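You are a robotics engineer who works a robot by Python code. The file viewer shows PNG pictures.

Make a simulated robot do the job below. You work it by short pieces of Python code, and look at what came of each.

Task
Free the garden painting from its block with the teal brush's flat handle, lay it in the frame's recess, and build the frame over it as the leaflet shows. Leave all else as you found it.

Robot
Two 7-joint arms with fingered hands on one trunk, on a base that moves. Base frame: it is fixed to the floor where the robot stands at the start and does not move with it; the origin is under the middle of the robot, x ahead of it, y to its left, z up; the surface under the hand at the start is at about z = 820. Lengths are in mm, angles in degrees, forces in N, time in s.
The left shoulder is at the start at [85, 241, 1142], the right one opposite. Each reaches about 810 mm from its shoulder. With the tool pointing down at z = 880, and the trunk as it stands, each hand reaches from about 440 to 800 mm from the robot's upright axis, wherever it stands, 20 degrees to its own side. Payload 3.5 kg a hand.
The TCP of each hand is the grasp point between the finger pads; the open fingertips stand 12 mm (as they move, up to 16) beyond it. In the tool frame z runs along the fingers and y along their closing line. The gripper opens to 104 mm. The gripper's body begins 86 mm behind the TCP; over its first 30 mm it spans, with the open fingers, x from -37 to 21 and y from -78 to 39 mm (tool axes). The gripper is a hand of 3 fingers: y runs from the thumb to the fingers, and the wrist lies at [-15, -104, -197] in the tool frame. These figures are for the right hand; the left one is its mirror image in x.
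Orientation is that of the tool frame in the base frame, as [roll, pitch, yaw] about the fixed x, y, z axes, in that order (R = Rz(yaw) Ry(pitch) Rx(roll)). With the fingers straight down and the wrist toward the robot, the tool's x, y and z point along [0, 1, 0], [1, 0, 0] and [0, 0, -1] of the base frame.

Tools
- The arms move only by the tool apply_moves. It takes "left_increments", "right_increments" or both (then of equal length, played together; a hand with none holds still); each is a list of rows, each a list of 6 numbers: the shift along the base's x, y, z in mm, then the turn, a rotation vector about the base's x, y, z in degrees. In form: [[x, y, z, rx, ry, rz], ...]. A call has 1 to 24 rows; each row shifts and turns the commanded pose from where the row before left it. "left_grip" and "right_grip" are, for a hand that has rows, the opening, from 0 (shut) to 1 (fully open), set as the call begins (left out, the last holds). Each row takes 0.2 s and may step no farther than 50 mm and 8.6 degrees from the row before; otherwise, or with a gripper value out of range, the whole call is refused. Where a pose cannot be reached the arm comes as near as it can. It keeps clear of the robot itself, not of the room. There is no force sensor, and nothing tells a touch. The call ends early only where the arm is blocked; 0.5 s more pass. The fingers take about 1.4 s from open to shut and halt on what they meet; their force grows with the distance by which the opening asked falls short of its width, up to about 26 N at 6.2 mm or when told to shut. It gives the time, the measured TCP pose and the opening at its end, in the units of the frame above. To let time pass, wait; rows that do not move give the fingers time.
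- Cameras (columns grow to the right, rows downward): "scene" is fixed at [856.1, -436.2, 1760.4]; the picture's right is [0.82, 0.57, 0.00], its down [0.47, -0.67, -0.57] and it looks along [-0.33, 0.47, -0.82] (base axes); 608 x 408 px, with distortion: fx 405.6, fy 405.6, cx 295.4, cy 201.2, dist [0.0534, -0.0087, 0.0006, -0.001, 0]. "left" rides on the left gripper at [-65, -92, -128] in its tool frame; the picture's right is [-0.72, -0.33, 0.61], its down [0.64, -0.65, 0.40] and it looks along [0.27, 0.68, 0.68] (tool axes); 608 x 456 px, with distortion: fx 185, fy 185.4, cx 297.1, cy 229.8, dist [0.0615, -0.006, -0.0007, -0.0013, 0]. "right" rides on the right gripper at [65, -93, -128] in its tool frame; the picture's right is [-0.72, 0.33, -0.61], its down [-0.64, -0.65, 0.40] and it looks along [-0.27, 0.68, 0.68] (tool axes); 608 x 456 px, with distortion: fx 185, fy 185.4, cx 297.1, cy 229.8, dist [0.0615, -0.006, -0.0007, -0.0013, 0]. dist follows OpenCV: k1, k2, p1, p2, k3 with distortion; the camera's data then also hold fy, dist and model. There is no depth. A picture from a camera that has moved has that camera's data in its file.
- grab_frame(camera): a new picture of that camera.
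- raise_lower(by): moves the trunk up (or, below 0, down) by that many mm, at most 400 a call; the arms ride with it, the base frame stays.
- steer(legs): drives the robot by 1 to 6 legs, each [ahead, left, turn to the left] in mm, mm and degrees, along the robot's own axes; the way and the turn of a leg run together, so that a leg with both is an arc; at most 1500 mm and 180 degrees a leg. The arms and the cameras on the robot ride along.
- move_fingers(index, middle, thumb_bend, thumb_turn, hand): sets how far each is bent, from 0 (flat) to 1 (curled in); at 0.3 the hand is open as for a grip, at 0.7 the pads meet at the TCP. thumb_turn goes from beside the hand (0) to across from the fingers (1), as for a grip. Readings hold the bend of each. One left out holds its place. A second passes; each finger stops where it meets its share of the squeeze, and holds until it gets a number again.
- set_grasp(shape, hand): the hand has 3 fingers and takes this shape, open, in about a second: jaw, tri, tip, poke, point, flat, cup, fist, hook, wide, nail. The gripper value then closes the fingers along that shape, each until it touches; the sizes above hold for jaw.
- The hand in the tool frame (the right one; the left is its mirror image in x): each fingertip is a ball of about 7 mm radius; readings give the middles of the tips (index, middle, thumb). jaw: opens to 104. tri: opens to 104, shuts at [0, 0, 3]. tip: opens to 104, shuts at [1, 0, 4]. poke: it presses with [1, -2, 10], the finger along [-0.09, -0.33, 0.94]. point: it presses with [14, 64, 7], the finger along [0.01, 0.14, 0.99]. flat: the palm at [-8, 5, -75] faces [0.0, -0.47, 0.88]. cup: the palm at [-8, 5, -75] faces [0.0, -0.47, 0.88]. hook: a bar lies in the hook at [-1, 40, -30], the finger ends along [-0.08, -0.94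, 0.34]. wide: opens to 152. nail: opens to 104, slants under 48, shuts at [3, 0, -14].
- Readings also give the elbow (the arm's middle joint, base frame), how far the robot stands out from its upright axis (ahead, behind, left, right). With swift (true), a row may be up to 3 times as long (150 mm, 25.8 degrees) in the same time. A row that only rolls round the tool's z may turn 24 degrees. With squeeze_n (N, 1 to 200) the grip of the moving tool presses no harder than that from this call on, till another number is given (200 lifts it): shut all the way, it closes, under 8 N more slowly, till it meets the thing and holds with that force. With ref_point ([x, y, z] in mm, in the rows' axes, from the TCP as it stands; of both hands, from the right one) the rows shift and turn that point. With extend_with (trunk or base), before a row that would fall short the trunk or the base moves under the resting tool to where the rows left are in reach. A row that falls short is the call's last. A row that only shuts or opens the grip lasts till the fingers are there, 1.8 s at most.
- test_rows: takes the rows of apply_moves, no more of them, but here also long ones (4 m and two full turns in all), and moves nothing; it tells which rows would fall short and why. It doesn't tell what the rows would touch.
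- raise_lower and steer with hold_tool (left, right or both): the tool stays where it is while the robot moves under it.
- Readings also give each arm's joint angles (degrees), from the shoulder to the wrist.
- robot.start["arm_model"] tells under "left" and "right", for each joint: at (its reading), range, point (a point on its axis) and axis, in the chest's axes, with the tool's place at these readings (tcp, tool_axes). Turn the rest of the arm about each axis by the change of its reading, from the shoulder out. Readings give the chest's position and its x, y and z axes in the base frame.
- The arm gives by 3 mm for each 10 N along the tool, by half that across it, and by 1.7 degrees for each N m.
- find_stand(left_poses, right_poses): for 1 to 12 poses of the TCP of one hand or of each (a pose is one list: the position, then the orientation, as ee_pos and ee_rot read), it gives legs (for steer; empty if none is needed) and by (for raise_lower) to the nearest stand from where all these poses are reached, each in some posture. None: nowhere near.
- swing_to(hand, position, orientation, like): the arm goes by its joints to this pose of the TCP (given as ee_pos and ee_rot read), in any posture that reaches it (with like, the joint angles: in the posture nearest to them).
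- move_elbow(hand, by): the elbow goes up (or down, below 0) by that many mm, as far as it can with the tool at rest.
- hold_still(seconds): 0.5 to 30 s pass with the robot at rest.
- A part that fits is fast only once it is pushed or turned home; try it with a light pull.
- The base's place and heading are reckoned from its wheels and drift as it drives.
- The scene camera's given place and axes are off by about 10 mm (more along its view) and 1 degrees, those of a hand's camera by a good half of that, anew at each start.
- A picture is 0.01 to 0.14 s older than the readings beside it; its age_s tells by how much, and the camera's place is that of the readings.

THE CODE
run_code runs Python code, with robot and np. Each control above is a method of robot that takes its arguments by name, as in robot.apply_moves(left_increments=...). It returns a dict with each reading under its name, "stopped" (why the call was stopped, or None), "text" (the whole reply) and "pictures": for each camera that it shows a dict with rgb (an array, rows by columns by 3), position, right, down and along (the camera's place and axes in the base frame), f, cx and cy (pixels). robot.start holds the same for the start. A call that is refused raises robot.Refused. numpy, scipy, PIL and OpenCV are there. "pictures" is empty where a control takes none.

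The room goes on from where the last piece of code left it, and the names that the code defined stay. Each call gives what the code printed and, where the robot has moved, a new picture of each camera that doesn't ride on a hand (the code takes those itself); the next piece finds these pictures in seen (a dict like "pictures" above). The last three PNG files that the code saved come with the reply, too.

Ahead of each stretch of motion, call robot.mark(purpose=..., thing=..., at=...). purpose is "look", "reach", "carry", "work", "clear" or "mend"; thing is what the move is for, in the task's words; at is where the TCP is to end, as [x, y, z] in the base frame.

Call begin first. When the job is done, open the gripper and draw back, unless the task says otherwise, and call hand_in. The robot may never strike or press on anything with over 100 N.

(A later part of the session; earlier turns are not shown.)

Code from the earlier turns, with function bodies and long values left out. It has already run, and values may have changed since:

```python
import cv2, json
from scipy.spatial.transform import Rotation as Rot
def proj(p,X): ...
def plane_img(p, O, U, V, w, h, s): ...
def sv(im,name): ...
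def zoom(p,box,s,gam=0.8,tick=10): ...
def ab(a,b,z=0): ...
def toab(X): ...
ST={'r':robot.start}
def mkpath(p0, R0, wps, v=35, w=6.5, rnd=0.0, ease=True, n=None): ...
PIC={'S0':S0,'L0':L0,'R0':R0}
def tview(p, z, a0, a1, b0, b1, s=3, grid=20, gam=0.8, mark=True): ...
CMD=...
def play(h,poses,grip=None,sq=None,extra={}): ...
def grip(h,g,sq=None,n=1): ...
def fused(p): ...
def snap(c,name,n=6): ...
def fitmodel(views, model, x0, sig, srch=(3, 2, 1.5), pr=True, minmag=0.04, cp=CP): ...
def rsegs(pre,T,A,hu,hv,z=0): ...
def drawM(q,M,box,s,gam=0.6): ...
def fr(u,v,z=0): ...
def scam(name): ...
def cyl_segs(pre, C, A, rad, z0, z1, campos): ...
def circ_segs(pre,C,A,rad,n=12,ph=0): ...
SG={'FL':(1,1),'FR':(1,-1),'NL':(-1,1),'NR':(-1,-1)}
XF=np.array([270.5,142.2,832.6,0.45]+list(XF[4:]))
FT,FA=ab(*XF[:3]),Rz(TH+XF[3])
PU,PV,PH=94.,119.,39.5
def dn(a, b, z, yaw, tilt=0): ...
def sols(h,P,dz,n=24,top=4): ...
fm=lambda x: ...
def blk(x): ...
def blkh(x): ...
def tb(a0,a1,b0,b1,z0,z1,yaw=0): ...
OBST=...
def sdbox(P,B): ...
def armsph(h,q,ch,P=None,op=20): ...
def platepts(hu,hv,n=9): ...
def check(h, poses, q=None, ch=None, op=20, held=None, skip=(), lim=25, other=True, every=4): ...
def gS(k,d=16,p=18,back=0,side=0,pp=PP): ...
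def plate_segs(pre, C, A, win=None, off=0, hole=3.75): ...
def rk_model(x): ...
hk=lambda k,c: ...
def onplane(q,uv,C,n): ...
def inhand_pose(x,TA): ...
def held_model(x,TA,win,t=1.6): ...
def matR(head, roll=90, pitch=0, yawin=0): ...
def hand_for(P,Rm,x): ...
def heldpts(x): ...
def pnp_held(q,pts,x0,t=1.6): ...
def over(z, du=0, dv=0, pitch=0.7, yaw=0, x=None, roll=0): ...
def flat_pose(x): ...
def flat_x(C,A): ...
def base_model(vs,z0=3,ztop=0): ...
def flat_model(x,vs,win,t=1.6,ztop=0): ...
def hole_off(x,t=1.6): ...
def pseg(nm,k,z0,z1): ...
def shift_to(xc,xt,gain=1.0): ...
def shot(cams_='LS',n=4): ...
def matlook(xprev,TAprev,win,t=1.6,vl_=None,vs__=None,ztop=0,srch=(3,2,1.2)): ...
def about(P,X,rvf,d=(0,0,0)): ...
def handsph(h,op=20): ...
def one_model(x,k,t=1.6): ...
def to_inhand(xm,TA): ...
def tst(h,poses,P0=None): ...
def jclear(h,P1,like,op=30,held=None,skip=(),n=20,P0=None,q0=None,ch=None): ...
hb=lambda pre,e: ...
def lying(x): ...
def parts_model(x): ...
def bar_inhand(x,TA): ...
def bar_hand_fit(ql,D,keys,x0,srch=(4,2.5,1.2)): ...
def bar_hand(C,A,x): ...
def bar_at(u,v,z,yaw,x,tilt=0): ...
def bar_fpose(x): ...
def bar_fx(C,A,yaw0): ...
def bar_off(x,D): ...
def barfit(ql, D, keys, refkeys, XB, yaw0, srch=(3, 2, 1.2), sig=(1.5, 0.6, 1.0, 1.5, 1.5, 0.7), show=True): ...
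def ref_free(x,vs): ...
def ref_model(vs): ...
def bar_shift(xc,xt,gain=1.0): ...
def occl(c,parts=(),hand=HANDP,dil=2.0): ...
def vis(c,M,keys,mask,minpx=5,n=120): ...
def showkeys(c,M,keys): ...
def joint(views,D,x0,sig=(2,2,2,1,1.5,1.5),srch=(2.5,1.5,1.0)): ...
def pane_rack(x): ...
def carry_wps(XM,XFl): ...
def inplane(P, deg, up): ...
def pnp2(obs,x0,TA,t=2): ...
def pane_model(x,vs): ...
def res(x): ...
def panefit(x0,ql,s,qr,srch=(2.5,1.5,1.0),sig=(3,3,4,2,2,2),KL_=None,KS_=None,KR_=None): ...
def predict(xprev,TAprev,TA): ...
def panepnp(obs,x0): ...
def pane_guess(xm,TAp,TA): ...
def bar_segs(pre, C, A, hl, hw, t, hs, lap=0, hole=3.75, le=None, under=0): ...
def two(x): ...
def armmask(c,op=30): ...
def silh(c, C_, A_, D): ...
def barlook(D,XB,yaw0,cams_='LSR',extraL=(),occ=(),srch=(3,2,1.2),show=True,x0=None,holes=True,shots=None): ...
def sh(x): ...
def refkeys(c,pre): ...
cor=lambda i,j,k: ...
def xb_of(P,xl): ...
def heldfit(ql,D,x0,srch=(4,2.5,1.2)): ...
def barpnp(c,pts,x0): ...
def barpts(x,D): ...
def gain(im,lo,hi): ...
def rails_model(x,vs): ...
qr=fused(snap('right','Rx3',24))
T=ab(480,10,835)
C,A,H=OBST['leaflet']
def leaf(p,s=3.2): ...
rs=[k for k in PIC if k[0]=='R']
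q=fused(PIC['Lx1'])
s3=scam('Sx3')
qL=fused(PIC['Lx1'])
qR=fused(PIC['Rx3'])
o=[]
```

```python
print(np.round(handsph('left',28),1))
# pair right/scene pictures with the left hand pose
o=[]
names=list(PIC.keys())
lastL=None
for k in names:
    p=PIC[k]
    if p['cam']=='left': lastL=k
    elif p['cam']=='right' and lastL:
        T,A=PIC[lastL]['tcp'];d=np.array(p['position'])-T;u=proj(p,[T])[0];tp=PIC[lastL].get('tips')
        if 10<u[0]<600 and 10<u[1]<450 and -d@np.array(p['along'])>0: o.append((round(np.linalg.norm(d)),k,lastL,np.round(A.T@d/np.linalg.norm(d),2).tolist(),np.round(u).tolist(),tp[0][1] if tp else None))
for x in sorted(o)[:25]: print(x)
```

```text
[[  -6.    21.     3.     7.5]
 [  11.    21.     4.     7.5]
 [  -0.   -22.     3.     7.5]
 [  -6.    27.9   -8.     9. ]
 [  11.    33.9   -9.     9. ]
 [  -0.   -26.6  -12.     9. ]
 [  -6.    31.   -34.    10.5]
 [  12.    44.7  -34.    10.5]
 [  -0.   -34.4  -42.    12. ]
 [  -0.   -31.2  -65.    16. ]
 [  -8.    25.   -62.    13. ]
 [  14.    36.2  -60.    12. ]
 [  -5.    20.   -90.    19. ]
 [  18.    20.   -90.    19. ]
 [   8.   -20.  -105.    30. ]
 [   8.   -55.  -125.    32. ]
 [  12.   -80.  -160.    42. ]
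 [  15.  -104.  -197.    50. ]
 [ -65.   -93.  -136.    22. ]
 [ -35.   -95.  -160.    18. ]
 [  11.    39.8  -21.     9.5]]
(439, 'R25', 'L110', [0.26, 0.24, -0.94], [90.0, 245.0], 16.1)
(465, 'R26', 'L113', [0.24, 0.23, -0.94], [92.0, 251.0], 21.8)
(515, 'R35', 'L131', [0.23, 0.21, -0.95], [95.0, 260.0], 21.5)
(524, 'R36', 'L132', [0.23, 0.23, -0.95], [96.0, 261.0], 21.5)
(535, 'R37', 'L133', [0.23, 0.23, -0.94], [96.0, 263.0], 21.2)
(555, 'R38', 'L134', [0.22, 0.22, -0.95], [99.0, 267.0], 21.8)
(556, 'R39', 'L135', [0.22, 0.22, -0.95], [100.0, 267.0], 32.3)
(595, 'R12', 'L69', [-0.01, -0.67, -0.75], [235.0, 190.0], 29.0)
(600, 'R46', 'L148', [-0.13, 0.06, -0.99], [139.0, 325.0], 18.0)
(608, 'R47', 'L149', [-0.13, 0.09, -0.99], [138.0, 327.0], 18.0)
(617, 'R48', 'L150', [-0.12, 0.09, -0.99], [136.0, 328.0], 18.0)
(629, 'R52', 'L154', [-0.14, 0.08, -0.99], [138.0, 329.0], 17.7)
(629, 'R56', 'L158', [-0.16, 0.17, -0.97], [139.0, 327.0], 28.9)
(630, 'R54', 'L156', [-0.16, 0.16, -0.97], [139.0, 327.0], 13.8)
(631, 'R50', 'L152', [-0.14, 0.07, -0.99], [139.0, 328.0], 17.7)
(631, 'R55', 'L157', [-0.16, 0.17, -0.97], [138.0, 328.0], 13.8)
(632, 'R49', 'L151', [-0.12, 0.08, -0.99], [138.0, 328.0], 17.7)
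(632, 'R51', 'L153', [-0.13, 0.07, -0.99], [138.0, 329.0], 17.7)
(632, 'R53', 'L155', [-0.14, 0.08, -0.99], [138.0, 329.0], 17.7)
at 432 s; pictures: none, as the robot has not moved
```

```python
PP={k:toab(fr(su*PU,sv_*PV))[:2] for k,(su,sv_) in SG.items()};print(PP)
for k in PP:
    for yaw in (-90,0,-180):
        if yaw==-180 and k[1]=='R' and k[0]=='N': continue
        print(k,yaw);sols('left',dn(*PP[k],862,yaw),200,top=2)
for nm,p in dict(P1=(477.4,108),P3=(509.3,-3.3),P4=(532.4,-64.1),P2=(464,14),N4=(482.5,-79.8)).items():
    print(nm);sols('left',dn(*p,838,-73),200,top=2)
print(ST['r']['stands out'],ST['r']['trunk travel left (down, up)'])
```

```text
{'FL': array([363.56248661, 261.93459644]), 'FR': array([365.43171502,  23.94193692]), 'NL': array([175.56828498, 260.45806308]), 'NR': array([177.43751339,  22.46540356])}
FL -90
    200 [13, 59, -41, 90, 96, -54, -80] m53 elb [ 150.  472. 1181.]
    200 [9, 56, -34, 90, -87, 58, 100] m53 elb [ 141.  466. 1168.]
FL 0
    200 [-4, 59, -42, 117, 0, -55, 73] m26 elb [ 100.  479. 1170.]
    200 [-14, 49, -26, 117, 2, -55, 59] m26 elb [  60.  457. 1139.]
FL -180
    200 [56, 43, -90, 73, -85, 89, 37] m26 elb [ 278.  390. 1206.]
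    200 [73, 39, -120, 73, 114, -75, -147] m25 elb [ 311.  373. 1253.]
FR -90
    200 [37, 34, -70, 92, 68, -47, -38] m51 elb [ 239.  358. 1136.]
    200 [12, 13, -27, 92, 48, -75, -58] m36 elb [ 145.  280. 1059.]
FR 0
    200 [46, 25, -98, 104, 6, -84, 102] m31 elb [ 269.  307. 1140.]
    200 [32, 25, -82, 104, -2, -84, 89] m31 elb [ 223.  313. 1104.]
FR -180
    200 [61, 6, -97, 50, -77, 86, 50] m28 elb [ 316.  202. 1191.]
    200 [50, 5, -71, 50, 78, -98, -130] m17 elb [ 290.  201. 1154.]
NL -90
    200 [-12, 80, -52, 120, -92, 18, 109] m24 elb [  99.  525. 1270.]
    200 [-38, 16, 21, 120, -118, 88, 87] m24 elb [ -85.  348. 1103.]
NL 0
    200 [-50, 54, -27, 132, -35, -53, 85] m11 elb [ -40.  486. 1206.]
    200 [9, 70, -98, 132, 143, 73, -65] m11 elb [ 111.  504. 1216.]
NL -180
    200 [5, 54, -48, 115, -111, 96, 55] m18 elb [ 124.  458. 1151.]
    200 [69, 55, -128, 115, -90, 59, 62] m18 elb [ 259.  443. 1256.]
NR -90
    200 [25, 42, -86, 122, 26, -45, 1] m22 elb [ 182.  399. 1123.]
    200 [5, 38, -63, 122, 31, -53, -19] m22 elb [ 112.  393. 1092.]
NR 0
    200 [-23, 13, -57, 118, 133, 79, -114] m25 elb [ -43.  292. 1065.]
    200 [-6, 20, -74, 118, 142, 92, -100] m22 elb [  40.  315. 1053.]
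P1
    200 [25, 23, -30, 70, -118, 59, 122] m45 elb [ 209.  318. 1096.]
    200 [61, 36, -103, 70, -67, 23, 125] m43 elb [ 298.  359. 1208.]
P3
    200 [58, 16, -95, 49, 106, -29, -50] m39 elb [ 313.  256. 1183.]
    200 [72, 10, -133, 49, -12, 18, 101] m13 elb [ 338.  227. 1231.]
P4
    200 none
P2
    200 [50, 26, -85, 69, 79, -32, -31] m48 elb [ 288.  309. 1163.]
    200 [40, 23, -64, 69, 68, -42, -36] m46 elb [ 259.  302. 1129.]
N4
    200 [50, 6, -75, 47, 75, -36, -36] m29 elb [ 288.  207. 1150.]
    200 [63, 6, -110, 47, 109, -22, -37] m28 elb [ 319.  200. 1195.]
[422.0, 240.0, 562.0, 339.0] [-440.0, 314.0]
at 432 s; pictures: none, as the robot has not moved
```

```python
print(robot.start['arm_model']['left'][0] if isinstance(robot.start['arm_model']['left'],list) else robot.start['arm_model']['left'].keys())
for dz in (100,130,160):
    for nm,P in (('P4',dn(532.4,-64.1,838,-73)),('NR',dn(*PP['NR'],880,-90)),('NL',dn(*PP['NL'],880,-90))):
        print(nm,end='');sols('left',P,dz,top=3)
```

```text
dict_keys(['at', 'range', 'point', 'axis', 'slides', 'tcp', 'tool_axes'])
P4    100 [64, 17, -78, 68, 74, -45, -21] m40 elb [ 350.  258. 1093.]
    100 [48, 9, -45, 68, 52, -63, -32] m31 elb [ 306.  225. 1033.]
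    100 [38, -7, -15, 68, 30, -76, -48] m15 elb [ 264.  159. 1008.]
NR    100 none
NL    100 none
P4    130 [81, 10, -120, 59, -59, 21, 144] m26 elb [ 370.  221. 1191.]
    130 [42, -1, -30, 59, 42, -65, -45] m22 elb [ 278.  186. 1050.]
    130 [84, 8, -128, 59, 134, -18, -43] m19 elb [ 373.  212. 1203.]
NR    130 [-2, 33, -50, 141, 29, -75, -20] m3 elb [  89.  378. 1008.]
    130 [35, 45, -88, 141, -154, 59, -168] m3 elb [ 226.  405. 1074.]
    130 [82, 28, -137, 141, 4, -47, 64] m3 elb [ 358.  319. 1195.]
NL    130 [29, 98, -90, 138, -95, 15, 117] m6 elb [ 114.  532. 1288.]
    130 [-31, 105, -37, 138, 57, -1, -31] m6 elb [ 175.  517. 1312.]
    130 [87, 104, -141, 138, -96, 28, 114] m6 elb [  61.  534. 1259.]
P4    160 [59, 9, -81, 46, 87, -39, -40] m31 elb [ 324.  214. 1141.]
    160 [69, 8, -105, 46, 112, -29, -43] m31 elb [ 342.  210. 1174.]
    160 [52, 6, -61, 46, 70, -47, -42] m29 elb [ 307.  207. 1118.]
NR    160 [-4, 33, -49, 134, 30, -69, -24] m9 elb [  78.  380. 1039.]
    160 [25, 44, -81, 134, 27, -56, 3] m9 elb [ 190.  407. 1087.]
    160 [48, 43, -105, 134, 20, -49, 23] m9 elb [ 259.  394. 1131.]
NL    160 [-40, 17, 26, 132, 67, -94, -86] m11 elb [ -89.  356. 1077.]
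    160 [-56, 54, 14, 132, -102, 53, 107] m9 elb [ -28.  497. 1192.]
    160 [70, -15, 132, 132, -61, -106, 145] m7 elb [ 324.  137. 1171.]
at 432 s; pictures: none, as the robot has not moved
```

```python
PL=dict(h=14.2,t=2.4,r=3.9)
def plate_segs(pre,C,A,h=None,t=None,r=None):
    h=PL['h'] if h is None else h;t=PL['t'] if t is None else t;r=PL['r'] if r is None else r
    return {**rsegs(pre+'T',C,A,h,h),**rsegs(pre+'B',C,A,h,h,-t),**circ_segs(pre+'h',C,A,r,8)}
def plate_keys(c,pre,C,A,hole=2):
    d=A.T@(np.array(c['position'])-C);K=[]
    for k,n in (('N',(-1,0)),('F',(1,0)),('R',(0,-1)),('L',(0,1))):
        K.append((pre+('B' if d[:2]@n>PL['h']+6 else 'T')+k,0.1,0.9))
    return K+[pre+'h%d'%i for i in range(8)]*hole
TR=dict(P1=[477.4,108,837.3,17],P2=[464.2,13.9,829.4,17],P3=[509.3,-3.3,837.3,17],P4=[532.4,-64.1,837.3,17])
q118=fused(PIC['L118'])
def trayfit(cams,names,sizes=False,srch=(3,2,1.2),masks=None,cp={'left':(0.7,0.15),'right':(2,0.3),'scene':(2,0.1)}):
    x0=np.concatenate([TR[n] for n in names]+[[PL['h'],PL['t'],PL['r']]]);sg=[3,3,2,4]*len(names)+([1,1,0.5] if sizes else [.01]*3)
    def mod(x):
        M={}
        for i,n in enumerate(names): M.update(plate_segs(n,*lying(x[4*i:4*i+4]),*x[-3:]))
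        return M
    V=[]
    for c in cams:
        K=sum([plate_keys(c,n,*lying(TR[n]),hole=1 if c['cam']=='left' else 0) for n in names],[]);hm=occl(c,[],dil=2) if c['cam']=='left' else occl(c,[],hand=None)
        V.append((c,vis(c,mod(x0),K,hm,minpx=0.5),4 if c['cam']=='left' else 5,0.3))
    x,cs=fitmodel(V,mod,x0,sg,srch=srch,minmag=0.02,cp=cp,pr=False)
    for i,n in enumerate(names): print(n,np.round(x[4*i:4*i+4],1))
    print('size',np.round(x[-3:],2));return x,cs,mod(x)
x,cs,M=trayfit([q118,qL,s3,qR],['P2','P3','P4'],True)
u=proj(cs[0],[ab(495,-20,835)])[0];b=(max(int(u[0])-60,0),int(u[1])-55,max(int(u[0])-60,0)+120,int(u[1])+55)
sv(np.hstack([drawM(cs[0],M,b,6,0.6),drawM(cs[1],M,(140,290,240,400),6,0.6)]),'c51.png')
def over(n,z,dx=2.5,dy=0,x=None):
    x=TR[n] if x is None else x;p,R=dn(x[0],x[1],z,x[3]-90);return p-R[:,0]*dx-R[:,1]*dy,R
P=CMD['left'];po=mkpath(*P,[(P[0]+ab(2,0,36),P[1]),dn(400,125,915,-80),over('P3',876)],v=42,w=8,rnd=1.0);print(len(po),tst('left',po+[over('P3',839)]))
check('left',po+[over('P3',839)],op=44,every=3)
```

```text
P2 [463.7  13.2 828.5  16.6]
P3 [508.6  -5.4 836.4  17.4]
P4 [532.1 -64.7 836.8  17.8]
size [13.69  0.5   3.96]
11 every row is in reach
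   0 [269 261 871] [-20  62 -16 111  88 -49 -76] 0.0
   3 [339 189 902] [  9  59 -39 112  79 -50 -52] 0.0
   6 [422  99 907] [ 36  45 -59  98  72 -50 -34] 0.0
   9 [495  10 880] [ 53  26 -77  71  77 -40 -31] 0.0
   11 [507  -4 839] [ 51  18 -76  56  82 -37 -42] 0.0
  clearances {'frame': (17.6, 0, 'h1'), 'tray': (-13.3, 11, 'h1'), 'table': (7.7, 11, 'h1')}
at 432 s; pictures: scene, c51.png
```

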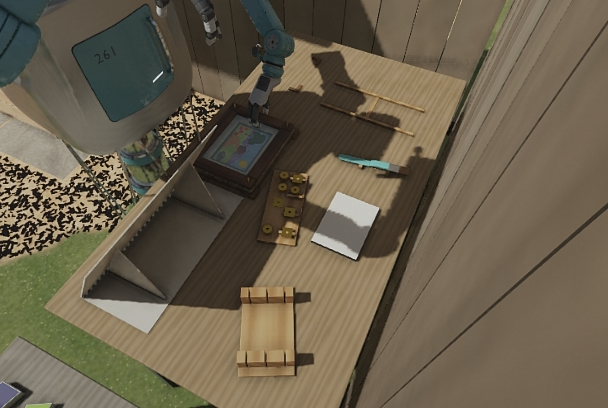

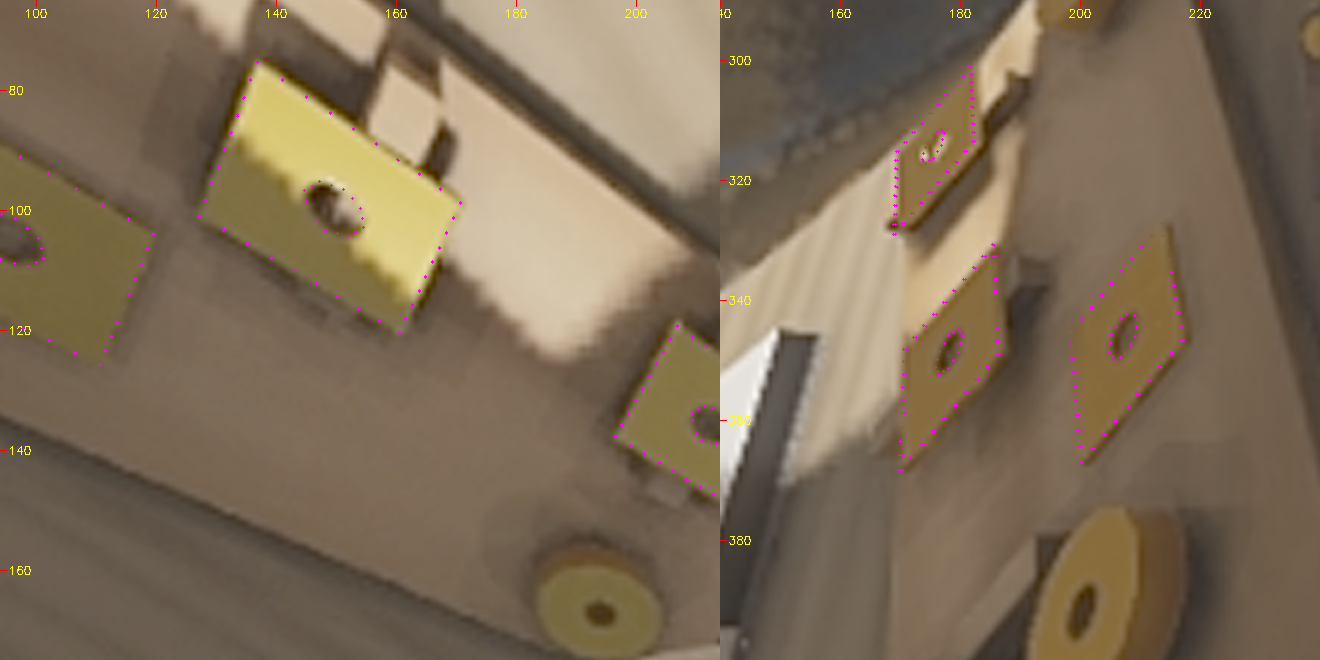

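```python
PL.update(h=13.9,t=2.0,r=3.95)
for i,n in enumerate(['P2','P3','P4']): TR[n]=list(x[4*i:4*i+4])
def plate_keys(c,pre,C,A,hole=2): return [(pre+'T'+k,0.1,0.9) for k in 'NFRL']+[pre+'h%d'%i for i in range(8)]*hole
P=CMD['left'];po=mkpath(*P,[(P[0]+ab(2,0,36),P[1]),dn(400,125,915,-80),over('P3',872)],v=42,w=8,rnd=1.0)
robot.mark(purpose='reach',thing='first square corner plate',at=[float(x) for x in over('P3',839)[0]])
play('left',po)
ql,s,qr=shot('LSR',6)
sv(gain(zoom(ql,(220,170,460,456),4,0.6),20,230),'c52.png')
u=proj(s,[ql['TA'][0]])[0];sv(zoom(s,(int(u[0])-45,int(u[1])-60,int(u[0])+45,int(u[1])+30),9,0.6),'c53.png')
```

```text
t 434.8 stopped None base [-1.9, -2.5, 0.1] chest [15.2, 0.2, 1345.0]
  left [502.5, 63.8, 870.4] [-179.8, 0.2, 25.2] w 42.1 q [36.1, 10.6, -37.3, 64.0, 52.6, -59.4, -45.3] elb [216.9, 278.4, 1105.7]
  ab [506.5  -6.8 870.4] err [ 0.3 -0.6 -1.6] [ 0.13  0.25 -0.25]
['L169', 'S103', 'R64']
at 435 s; pictures: scene, c52.png, c53.png
```

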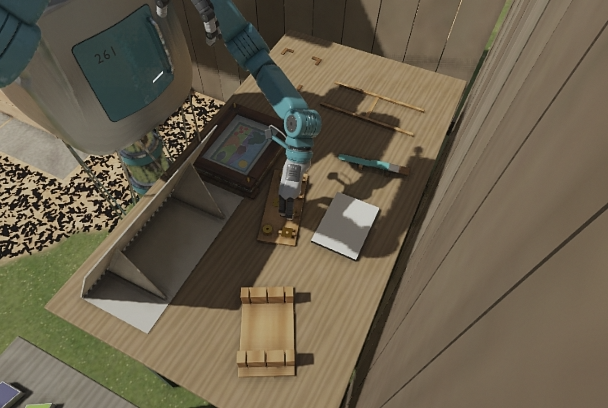

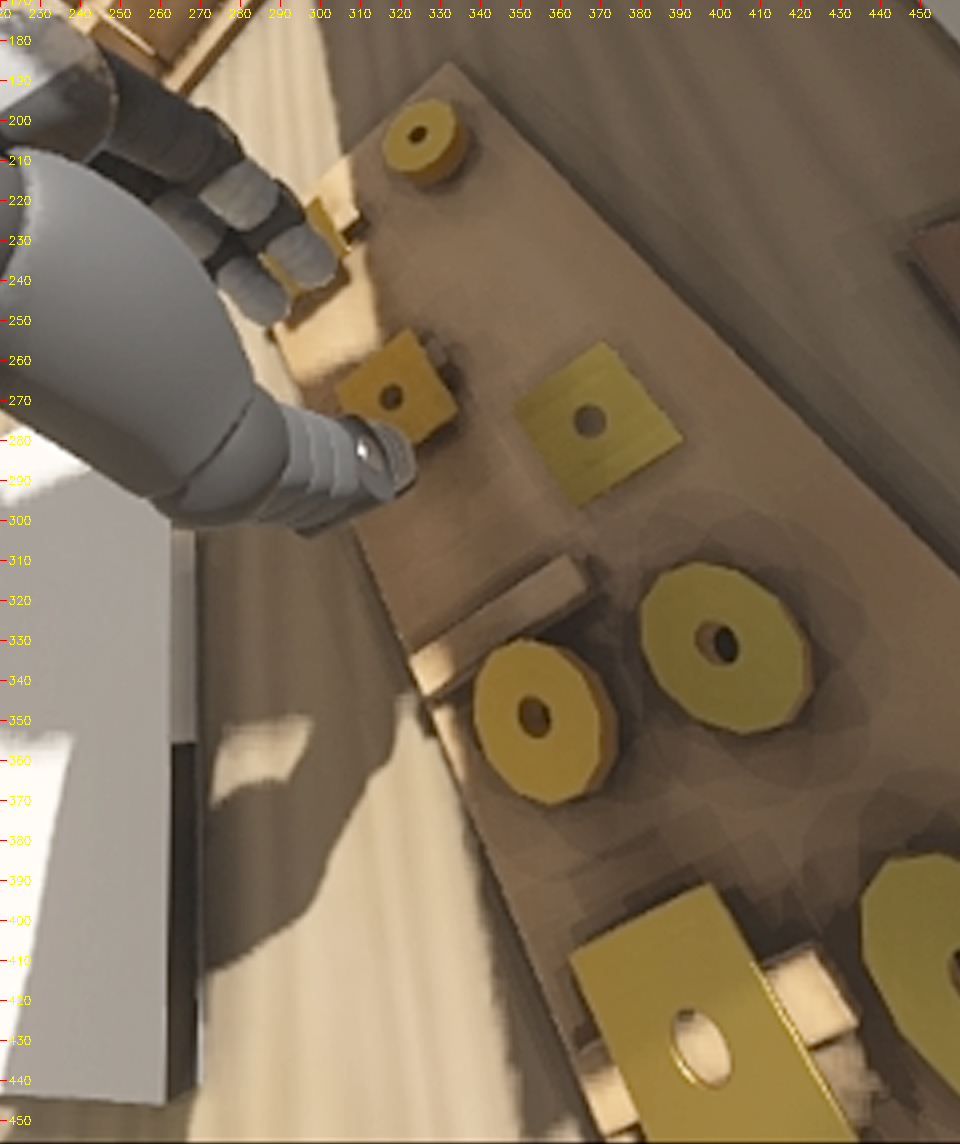

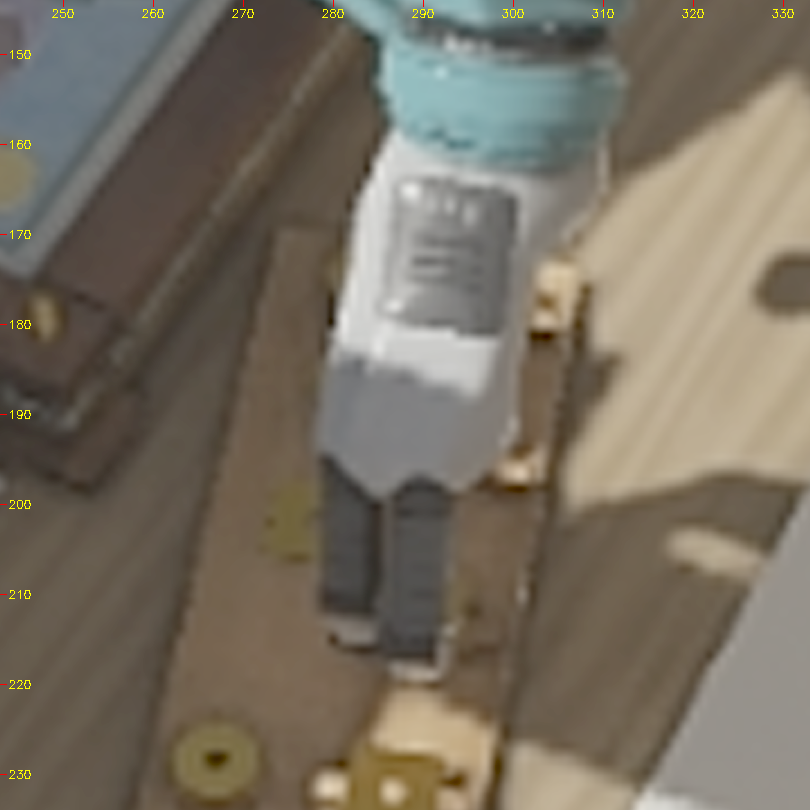

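```python
KN=dict(R=13.0,t=13.5,r=3.5)
TK=dict(N1=[437.8,99.3,840.5],N2=[453.4,59.7,840.5],N3=[489.5,66.8,840.5],N4=[482.5,-79.8,840.5])
def knob_segs(pre,C,A,R=None,r=None,t=None,campos=None):
    R=KN['R'] if R is None else R;r=KN['r'] if r is None else r;t=KN['t'] if t is None else t
    M={**circ_segs(pre+'o',C,A,R*1.012,12),**circ_segs(pre+'h',C,A,r*1.025,8),**circ_segs(pre+'b',C-A[:,2]*t,A,R*1.012,12)}
    if campos is not None: M.update(cyl_segs(pre+'s',C,A,R,-t,0,np.array(campos)))
    return M
def trayfit2(cams,pn,kn,sizes=False,srch=(3,2,1.2),cp={'left':(0.7,0.15),'right':(2,0.3),'scene':(2,0.1)},skip=()):
    x0=np.concatenate([TR[n] for n in pn]+[TK[n] for n in kn]+[[PL['h'],PL['r'],KN['R'],KN['r']]]);sg=[3,3,2,4]*len(pn)+[3,3,2]*len(kn)+([1,.5,1,.5] if sizes else [.01]*4);o=4*len(pn)
    def mod(x):
        M={}
        for i,n in enumerate(pn): M.update(plate_segs(n,*lying(x[4*i:4*i+4]),x[-4],None,x[-3]))
        for i,n in enumerate(kn): M.update(knob_segs(n,ab(*x[o+3*i:o+3*i+3]),np.eye(3),x[-2],x[-1]))
        return M
    V=[]
    for j,c in enumerate(cams):
        L_=c['cam']=='left'
        K=sum([plate_keys(c,n,None,None,hole=1 if L_ else 0) for n in pn if (j,n) not in skip],[])+[n+'o%d'%i for n in kn for i in range(12) if (j,n) not in skip]+([n+'h%d'%i for n in kn for i in range(8) if (j,n) not in skip] if L_ else [])
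        hm=occl(c,[],dil=2) if L_ else occl(c,[],hand=None)
        V.append((c,vis(c,mod(x0),K,hm,minpx=0.5),4,0.3))
    x,cs=fitmodel(V,mod,x0,sg,srch=srch,minmag=0.02,cp=cp,pr=False)
    res={}
    for i,n in enumerate(pn): res[n]=x[4*i:4*i+4]
    for i,n in enumerate(kn): res[n]=x[o+3*i:o+3*i+3]
    print({k:np.round(v,1).tolist() for k,v in res.items()},'size',np.round(x[-4:],2));return res,cs,mod(x)
q125=fused(PIC['L125']);q20=fused(PIC['L20'])
res,cs,M=trayfit2([ql,q118,qL,q125,s3],['P1','P2','P3','P4'],['N1','N2','N3','N4'],True,skip=[(0,'P4')])
for c,c0 in zip(cs,[ql,q118,qL,q125,s3]): print(np.round(np.array(c['position'])-np.array(c0['position']),1))
sv(drawM(cs[0],{k:v for k,v in M.items() if k[2]!='B'},(270,180,470,456),4.5,0.6),'c54.png')
```

```text
{'P1': [476.8, 106.9, 836.8, 17.7], 'P2': [463.6, 13.4, 829.0, 16.3], 'P3': [508.4, -5.1, 836.8, 17.5], 'P4': [531.7, -64.6, 836.6, 18.0], 'N1': [437.4, 98.7, 840.1], 'N2': [452.7, 59.3, 840.1], 'N3': [488.7, 66.3, 840.1], 'N4': [482.0, -80.4, 839.9]} size [13.81  3.95 12.35  3.4 ]
[-0.2 -0.3 -0. ]
[-0.2  0.3  0.2]
[ 0.9 -0.2  0.6]
[-0.3  0.4 -0.6]
[ 0.  -0.3  0.2]
at 435 s; pictures: c54.png
```

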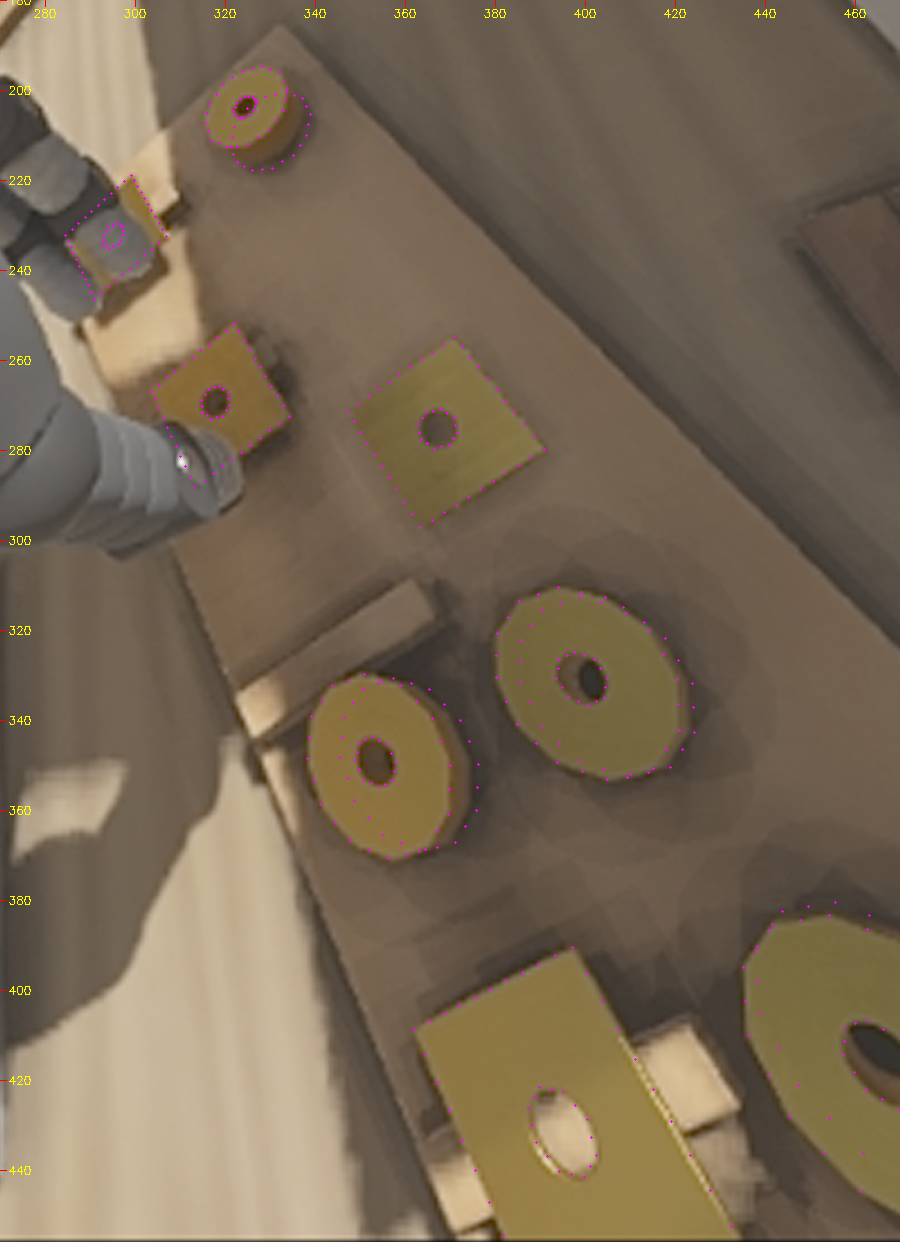

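```python
PL.update(h=13.85,t=1.6,r=3.95);KN.update(R=12.35,t=12.2,r=3.4)
for k,v in res.items(): (TR if k[0]=='P' else TK)[k]=list(v)
def over(n,z,dx=2.5,dy=0,x=None,tilt=1.2,dyaw=0):
    x=TR[n] if x is None else x;p,R=dn(x[0],x[1],z,x[3]-90+dyaw,tilt);return p-R[:,0]*dx-R[:,1]*dy,R
def camTA(c,c0):
    # TCP pose implied by a fitted camera
    T,A=c0['TA'];R0=np.array([c0['right'],c0['down'],c0['along']]).T;R1=np.array([c['right'],c['down'],c['along']]).T;D=R1@R0.T
    return np.array(c['position'])+D@(T-np.array(c0['position'])),D@A
def relto(TA,X): return TA[1].T@(X-TA[0])
TA=camTA(cs[0],ql);e=TA[0]-CMD['left'][0];print('hand - cmd',np.round(toab(e),1),'plate in tool',np.round(relto(TA,ab(*TR['P3'][:3])),1))
Pg=over('P3',839.6);Pg=(Pg[0]-e*0.7,Pg[1])
po=mkpath(*CMD['left'],[Pg],v=11);print(tst('left',po));play('left',po,grip=0.38)
ql,=shot('L',5);print(ST['r']['left_fingertips'])
def handfit(ql,pn,kn,show=True,box=(260,200,360,310),skip=()):
    # camera pose from known tray parts
    M={}
    for n in pn: M.update(plate_segs(n,*lying(TR[n])))
    for n in kn: M.update(knob_segs(n,ab(*TK[n]),np.eye(3)))
    K=sum([plate_keys(ql,n,None,None,1) for n in pn],[])+[n+'o%d'%i for n in kn for i in range(12)]+[n+'h%d'%i for n in kn for i in range(8)]
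    V=[(ql,vis(ql,M,K,occl(ql,[],dil=2),minpx=0.5),4,0.3)]
    x,cs=fitmodel(V,lambda x:M,[0],[1],srch=(3,2,1.2),minmag=0.02,cp={'left':(1.5,0.25)},pr=False)
    TA=camTA(cs[0],ql);print('hand',np.round(toab(TA[0]),1),'- cmd',np.round(toab(TA[0]-CMD['left'][0]),1))
    if show: sv(drawM(cs[0],{k:v for k,v in M.items() if k[2] not in 'Bb'},box,900/(box[2]-box[0]),0.6),ql['name']+'.png')
    return TA,cs[0]
TA,c_=handfit(ql,['P2','P3'],['N2','N3','N4'],box=(250,170,420,380));print('plate in tool',np.round(relto(TA,ab(*TR['P3'][:3])),1))
```

```text
hand - cmd [ 0.7 -0.4 -0.6] plate in tool [ 1.9 -0.8 34.6]
every row is in reach
t 436.2 stopped None base [-1.9, -2.5, 0.1] chest [15.4, -0.0, 1345.0]
  left [500.5, 65.5, 840.6] [178.7, 0.1, 25.8] w 39.5 q [34.8, 9.2, -36.6, 57.8, 54.9, -53.9, -51.2] elb [217.2, 271.4, 1102.6]
  ab [504.7  -4.8 840.6] err [-0.7  0.8  0.6] [-0.13  0.06  0.3 ]
['L170']
[[-5.6, 26.2, 4.3], [10.4, 27.0, 3.8], [-0.3, -28.3, 3.0]]
hand [505.6  -4.8 841.2] - cmd [0.1 0.8 1.2]
plate in tool [2.5 1.1 4.4]
at 436 s; pictures: scene, L170.png
```

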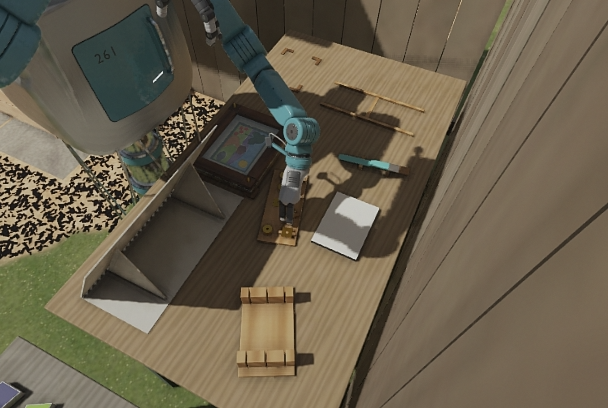

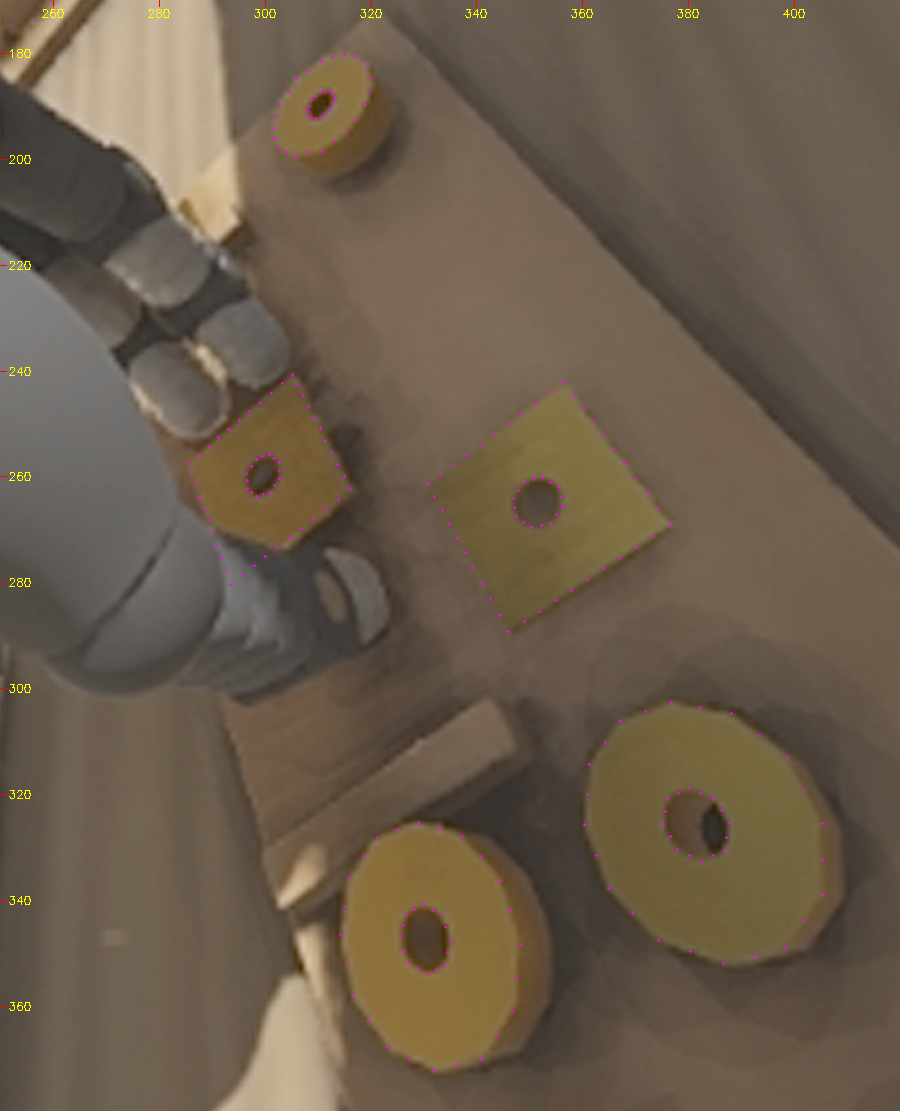

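```python
P=CMD['left'];play('left',[(P[0]+P[1][:,1]*1.0+[0,0,-2.5],P[1])])
ql,=shot('L',4);TA,c_=handfit(ql,['P2','P3'],['N2','N3','N4'],show=False);d=relto(TA,ab(*TR['P3'][:3]));print('plate in tool',np.round(d,1))
if d[2]<3.3 and abs(d[1])<2:
    grip('left',0.0,7)
    ql,=shot('L',4);ims=[gain(zoom(ql,(265,220,335,295),9,0.6),20,230)]
    robot.mark(purpose='carry',thing='first square corner plate',at=[float(x) for x in fr(PU,-PV,30)])
    P=CMD['left'];play('left',[(P[0]+[0,0,z],P[1]) for z in (4,12,22,30)]);print(ST['r']['left_fingertips'])
    ql,=shot('L',4);ims.append(gain(zoom(ql,(265,220,335,295),9,0.6),20,230));sv(np.hstack(ims),'c55.png')
```

```text
t 436.6 stopped None base [-1.9, -2.5, 0.1] chest [14.8, -0.0, 1345.1]
  left [502.3, 63.7, 840.5] [178.7, 0.0, 25.8] w 40.4 q [35.1, 8.9, -36.6, 57.0, 54.9, -53.7, -51.4] elb [215.5, 270.9, 1105.6]
  ab [506.3  -6.8 840.5] err [ 0.5 -0.3  3. ] [-0.1  -0.03  0.3 ]
['L171']
hand [506.4  -6.2 840.9] - cmd [0.6 0.4 3.4]
plate in tool [ 2.2 -0.5  4.1]
at 437 s; pictures: scene
```

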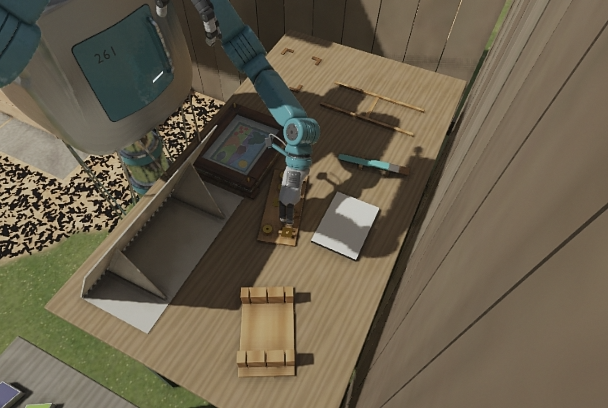

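```python
P=CMD['left'];play('left',[(P[0]+[0,0,2.3],P[1])])
grip('left',0.0,7)
ql,=shot('L',4);ims=[gain(zoom(ql,(265,220,335,295),9,0.6),20,230)]
TA,c_=handfit(ql,['P2'],['N2','N3','N4'],show=False);d=relto(TA,ab(*TR['P3'][:3]));print('plate in tool',np.round(d,1))
if 23<ST['r']['left_grip_width']<31:
    robot.mark(purpose='carry',thing='first square corner plate',at=[float(x) for x in fr(PU,-PV,30)])
    P=CMD['left'];play('left',[(P[0]+[0,0,z],P[1]) for z in (4,12,22,30)]);print(ST['r']['left_fingertips'])
    ql,=shot('L',4);ims.append(gain(zoom(ql,(265,220,335,295),9,0.6),20,230))
sv(np.hstack(ims),'c55.png')
```

```text
t 437.3 stopped None base [-1.9, -2.5, 0.1] chest [15.2, -0.0, 1345.0]
  left [502.3, 63.6, 840.7] [178.7, 0.1, 25.7] w 39.0 q [35.1, 8.9, -36.7, 57.3, 54.8, -53.8, -51.3] elb [214.5, 270.0, 1103.8]
  ab [506.3  -6.9 840.7] err [ 0.5 -0.4  0.9] [-0.13  0.07  0.2 ]
t 438.8 stopped None base [-1.9, -2.5, 0.1] chest [15.2, -0.0, 1345.0]
  left [502.2, 63.8, 840.9] [178.7, 0.1, 25.8] w 21.0 q [35.1, 9.0, -36.7, 57.4, 54.8, -53.9, -51.3] elb [216.3, 273.0, 1102.8]
  ab [506.2  -6.7 840.9] err [ 0.4 -0.2  1.1] [-0.13  0.06  0.3 ]
  tips [[-6.4, 16.5, 4.2], [10.5, 18.1, 4.1], [-0.1, -21.9, 2.7]] bend [0.62, 0.62, 0.61, 1.0]
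['L172']
hand [506.2  -6.2 841.3] - cmd [0.4 0.4 1.5]
plate in tool [ 2.3 -0.4  4.5]
at 439 s; pictures: scene, c55.png
```

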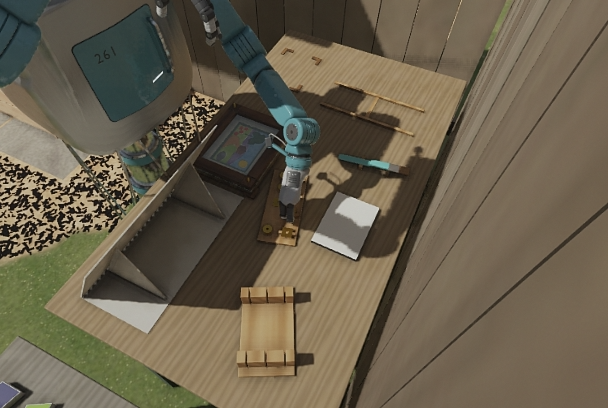

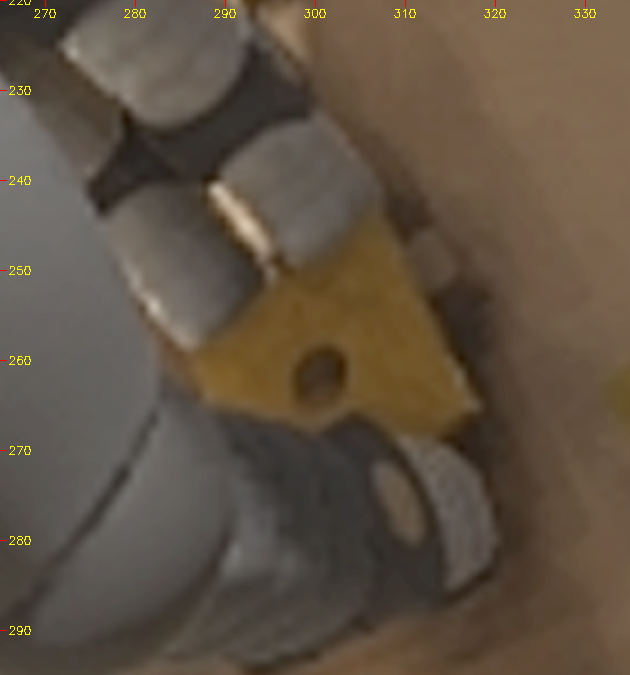

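```python
A0P=np.array([[1,0,0],[0,-1,0],[0,0,-1.]])   # plate axes in the tool frame when it hangs level
def pl_in(x,TA): return TA[0]+TA[1]@np.array(x[:3]),TA[1]@Rot.from_rotvec(np.radians(x[3:6])).as_matrix()@A0P
def polymask(polys,dil=1.0):
    m=np.zeros((456*4,608*4),np.uint8)
    for p in polys: cv2.fillPoly(m,[(np.array(p,float)*4).astype(np.int32)],1)
    k=int(dil*4);return cv2.dilate(m,cv2.getStructuringElement(cv2.MORPH_ELLIPSE,(2*k+1,2*k+1)))
def goldfit(ql,x0,sig=(2,2,2,4,4,4),show=True,pr=True):
    # pose of a held plate from its hole and its free edges
    M0=plate_segs('p',*pl_in(x0,ql['TA']))
    K=[('pTN',0.12,0.88)]+['ph%d'%i for i in range(8)]*2+GK
    x,cs=fitmodel([(ql,K,2,0.3)],lambda x:plate_segs('p',*pl_in(x,ql['TA'])),x0,sig,srch=(2.5,1.5,1.0),minmag=0.015,cp={'left':(0.01,0.005)},pr=pr)
    if show: 
        M=plate_segs('p',*pl_in(x,ql['TA']));b=(270,228,330,290)
        sv(np.hstack([gain(drawM(cs[0],{k:v for k,v in M.items() if k[1]!='B'},b,11,0.6),20,230),gain(zoom(cs[0],b,11,0.6),20,230)]),ql['name']+'.png')
    return x
M0=plate_segs('p',*pl_in([2.3,-2.5,4.5,1.2,0,0],ql['TA']))
for k in 'NFRL': print(k,np.round(proj(ql,list(M0['pT'+k][:2])),1).tolist())
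P=CMD['left'];robot.mark(purpose='carry',thing='first square corner plate',at=[float(x) for x in fr(PU,-PV,30)])
play('left',[(P[0]+[0,0,z],P[1]) for z in (3,9,17,25)]);print(ST['r']['left_fingertips'])
ql,=shot('L',6);ims.append(gain(zoom(ql,(265,220,335,295),9,0.6),20,230));sv(np.hstack(ims),'c55.png')
```

```text
N [[306.8, 243.1], [318.0, 265.3]]
F [[286.6, 260.2], [295.1, 283.5]]
R [[306.8, 243.1], [286.6, 260.2]]
L [[318.0, 265.3], [295.1, 283.5]]
t 440.0 stopped None base [-1.9, -2.5, 0.1] chest [15.4, -0.0, 1345.0]
  left [500.0, 64.0, 862.8] [178.7, 0.0, 25.7] w 21.0 q [34.6, 10.9, -36.7, 64.2, 53.3, -57.4, -46.4] elb [211.5, 280.0, 1104.3]
  ab [504.   -6.2 862.8] err [-1.7  0.3 -2. ] [-0.1  -0.03  0.2 ]
[[-6.4, 16.5, 4.2], [10.5, 18.1, 4.1], [1.3, -21.9, 2.4]]
['L173']
at 440 s; pictures: scene, c55.png
```

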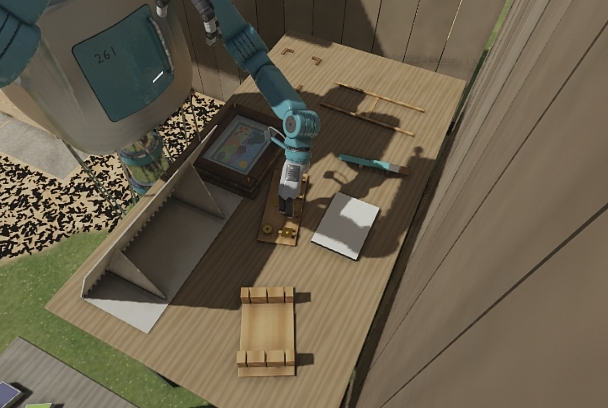

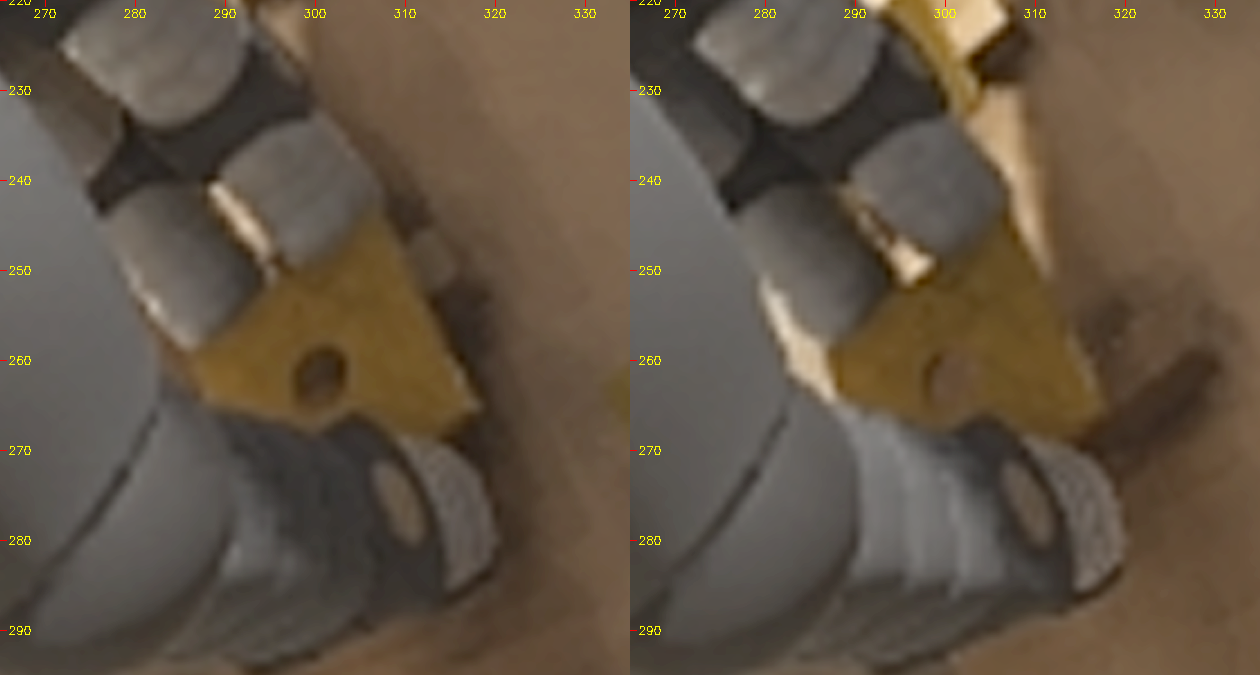

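```python
def chroma(c,w=3.0):
    q=dict(c);im=c['rgb'].astype(np.float32);g=((im[...,0]+im[...,1])/2-im[...,2])/(im.sum(2)/3+8)
    q['rgb']=np.repeat(np.clip(g*200,0,255)[...,None],3,2).astype(c['rgb'].dtype);return q
GK=[('pTL',0.04,0.22),('pTF',0.03,0.17),('pTR',0.42,0.56)]
q172=fused(PIC['L172'])
xa=goldfit(chroma(q172),[2.3,-2.0,4.5,1.2,0,0],sig=(2,2,0.3,3,1,4),show=False)
XP=goldfit(chroma(ql),xa,sig=(1,1,0.5,2,2,2))
def pl_hand(C,A,x):
    # TCP pose that puts the held plate's top centre at C with axes A
    Ah=A@A0P.T@Rot.from_rotvec(np.radians(x[3:6])).as_matrix().T;return C-Ah@np.array(x[:3]),Ah
def pl_at(k,z,x,du=0,dv=0): return pl_hand(fr(SG[k][0]*PU+du,SG[k][1]*PV+dv,z-XF[2]),FA,x)
P=CMD['left'];Pe=pl_at('FR',884,XP);print(np.round(toab(Pe[0]),1),np.round(Pe[1],2))
po=mkpath(*P,[(P[0]+ab(-25,3,28),P[1]),(Pe[0]+ab(22,-3,16),Pe[1]),Pe],v=30,w=7,rnd=1.0);print(len(po),tst('left',po+[pl_at('FR',864,XP)]))
OBST['railR']=(fr(0,-PV,17),FA,np.array([110,16,6.7]));OBST['railL']=(fr(0,PV,17),FA,np.array([110,16,6.7]))
check('left',po+[pl_at('FR',864,XP)],op=26,every=3)
```

```text
x [3.26, -3.64, 4.5, 0.6, 0.13, 0.81]
sd [0.22, 0.32, 0.3, 2.09, 0.93, 1.53]
    left [-0.0, -0.0, -0.0, -0.0, 0.0, -0.0] [0.09, -0.37, 0.01, -0.54, -0.61, 0.52, -0.49, 0.14, 0.04, -0.37, 0.01, -0.54, -0.61, 0.52, -0.49, 0.14, 0.04, -0.43, -0.17, -0.78]
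x [2.6, -3.41, 4.5, 0.67, -0.51, 2.22]
sd [0.27, 0.39, 0.46, 1.62, 1.5, 1.29]
    left [0.0, 0.0, 0.0, 0.0, -0.0, 0.0] [0.11, -0.6, -0.23, -0.48, 0.28, -0.12, -0.38, -0.16, 0.43, -0.6, -0.23, -0.48, 0.28, -0.12, -0.38, -0.16, 0.43, -0.2, 0.13, -0.81]
[363.   20.5 888.5] [[ 0.98  0.19  0.01]
 [ 0.19 -0.98 -0.01]
 [ 0.01  0.01 -1.  ]]
7 every row is in reach
   0 [497  -5 875] [ 36  15 -42  69  56 -56 -41] 0.0
   3 [424   9 900] [ 38  30 -60  91  63 -53 -31] 0.0
   6 [363  20 889] [ 42  38 -76 101  63 -44 -25] 0.0
   7 [363  20 869] [ 41  37 -77  98  64 -42 -28] 0.0
  clearances {'tray': (22.7, 0, 'h1'), 'gusset1': (21.9, 7, 'h7'), 'postFR': (7.0, 7, 'h2'), 'railF': (1.3, 7, 'h2'), 'railR': (1.6, 7, 'h2'), 'frame': (15.8, 7, 'h2')}
at 440 s; pictures: scene, L173.png
```

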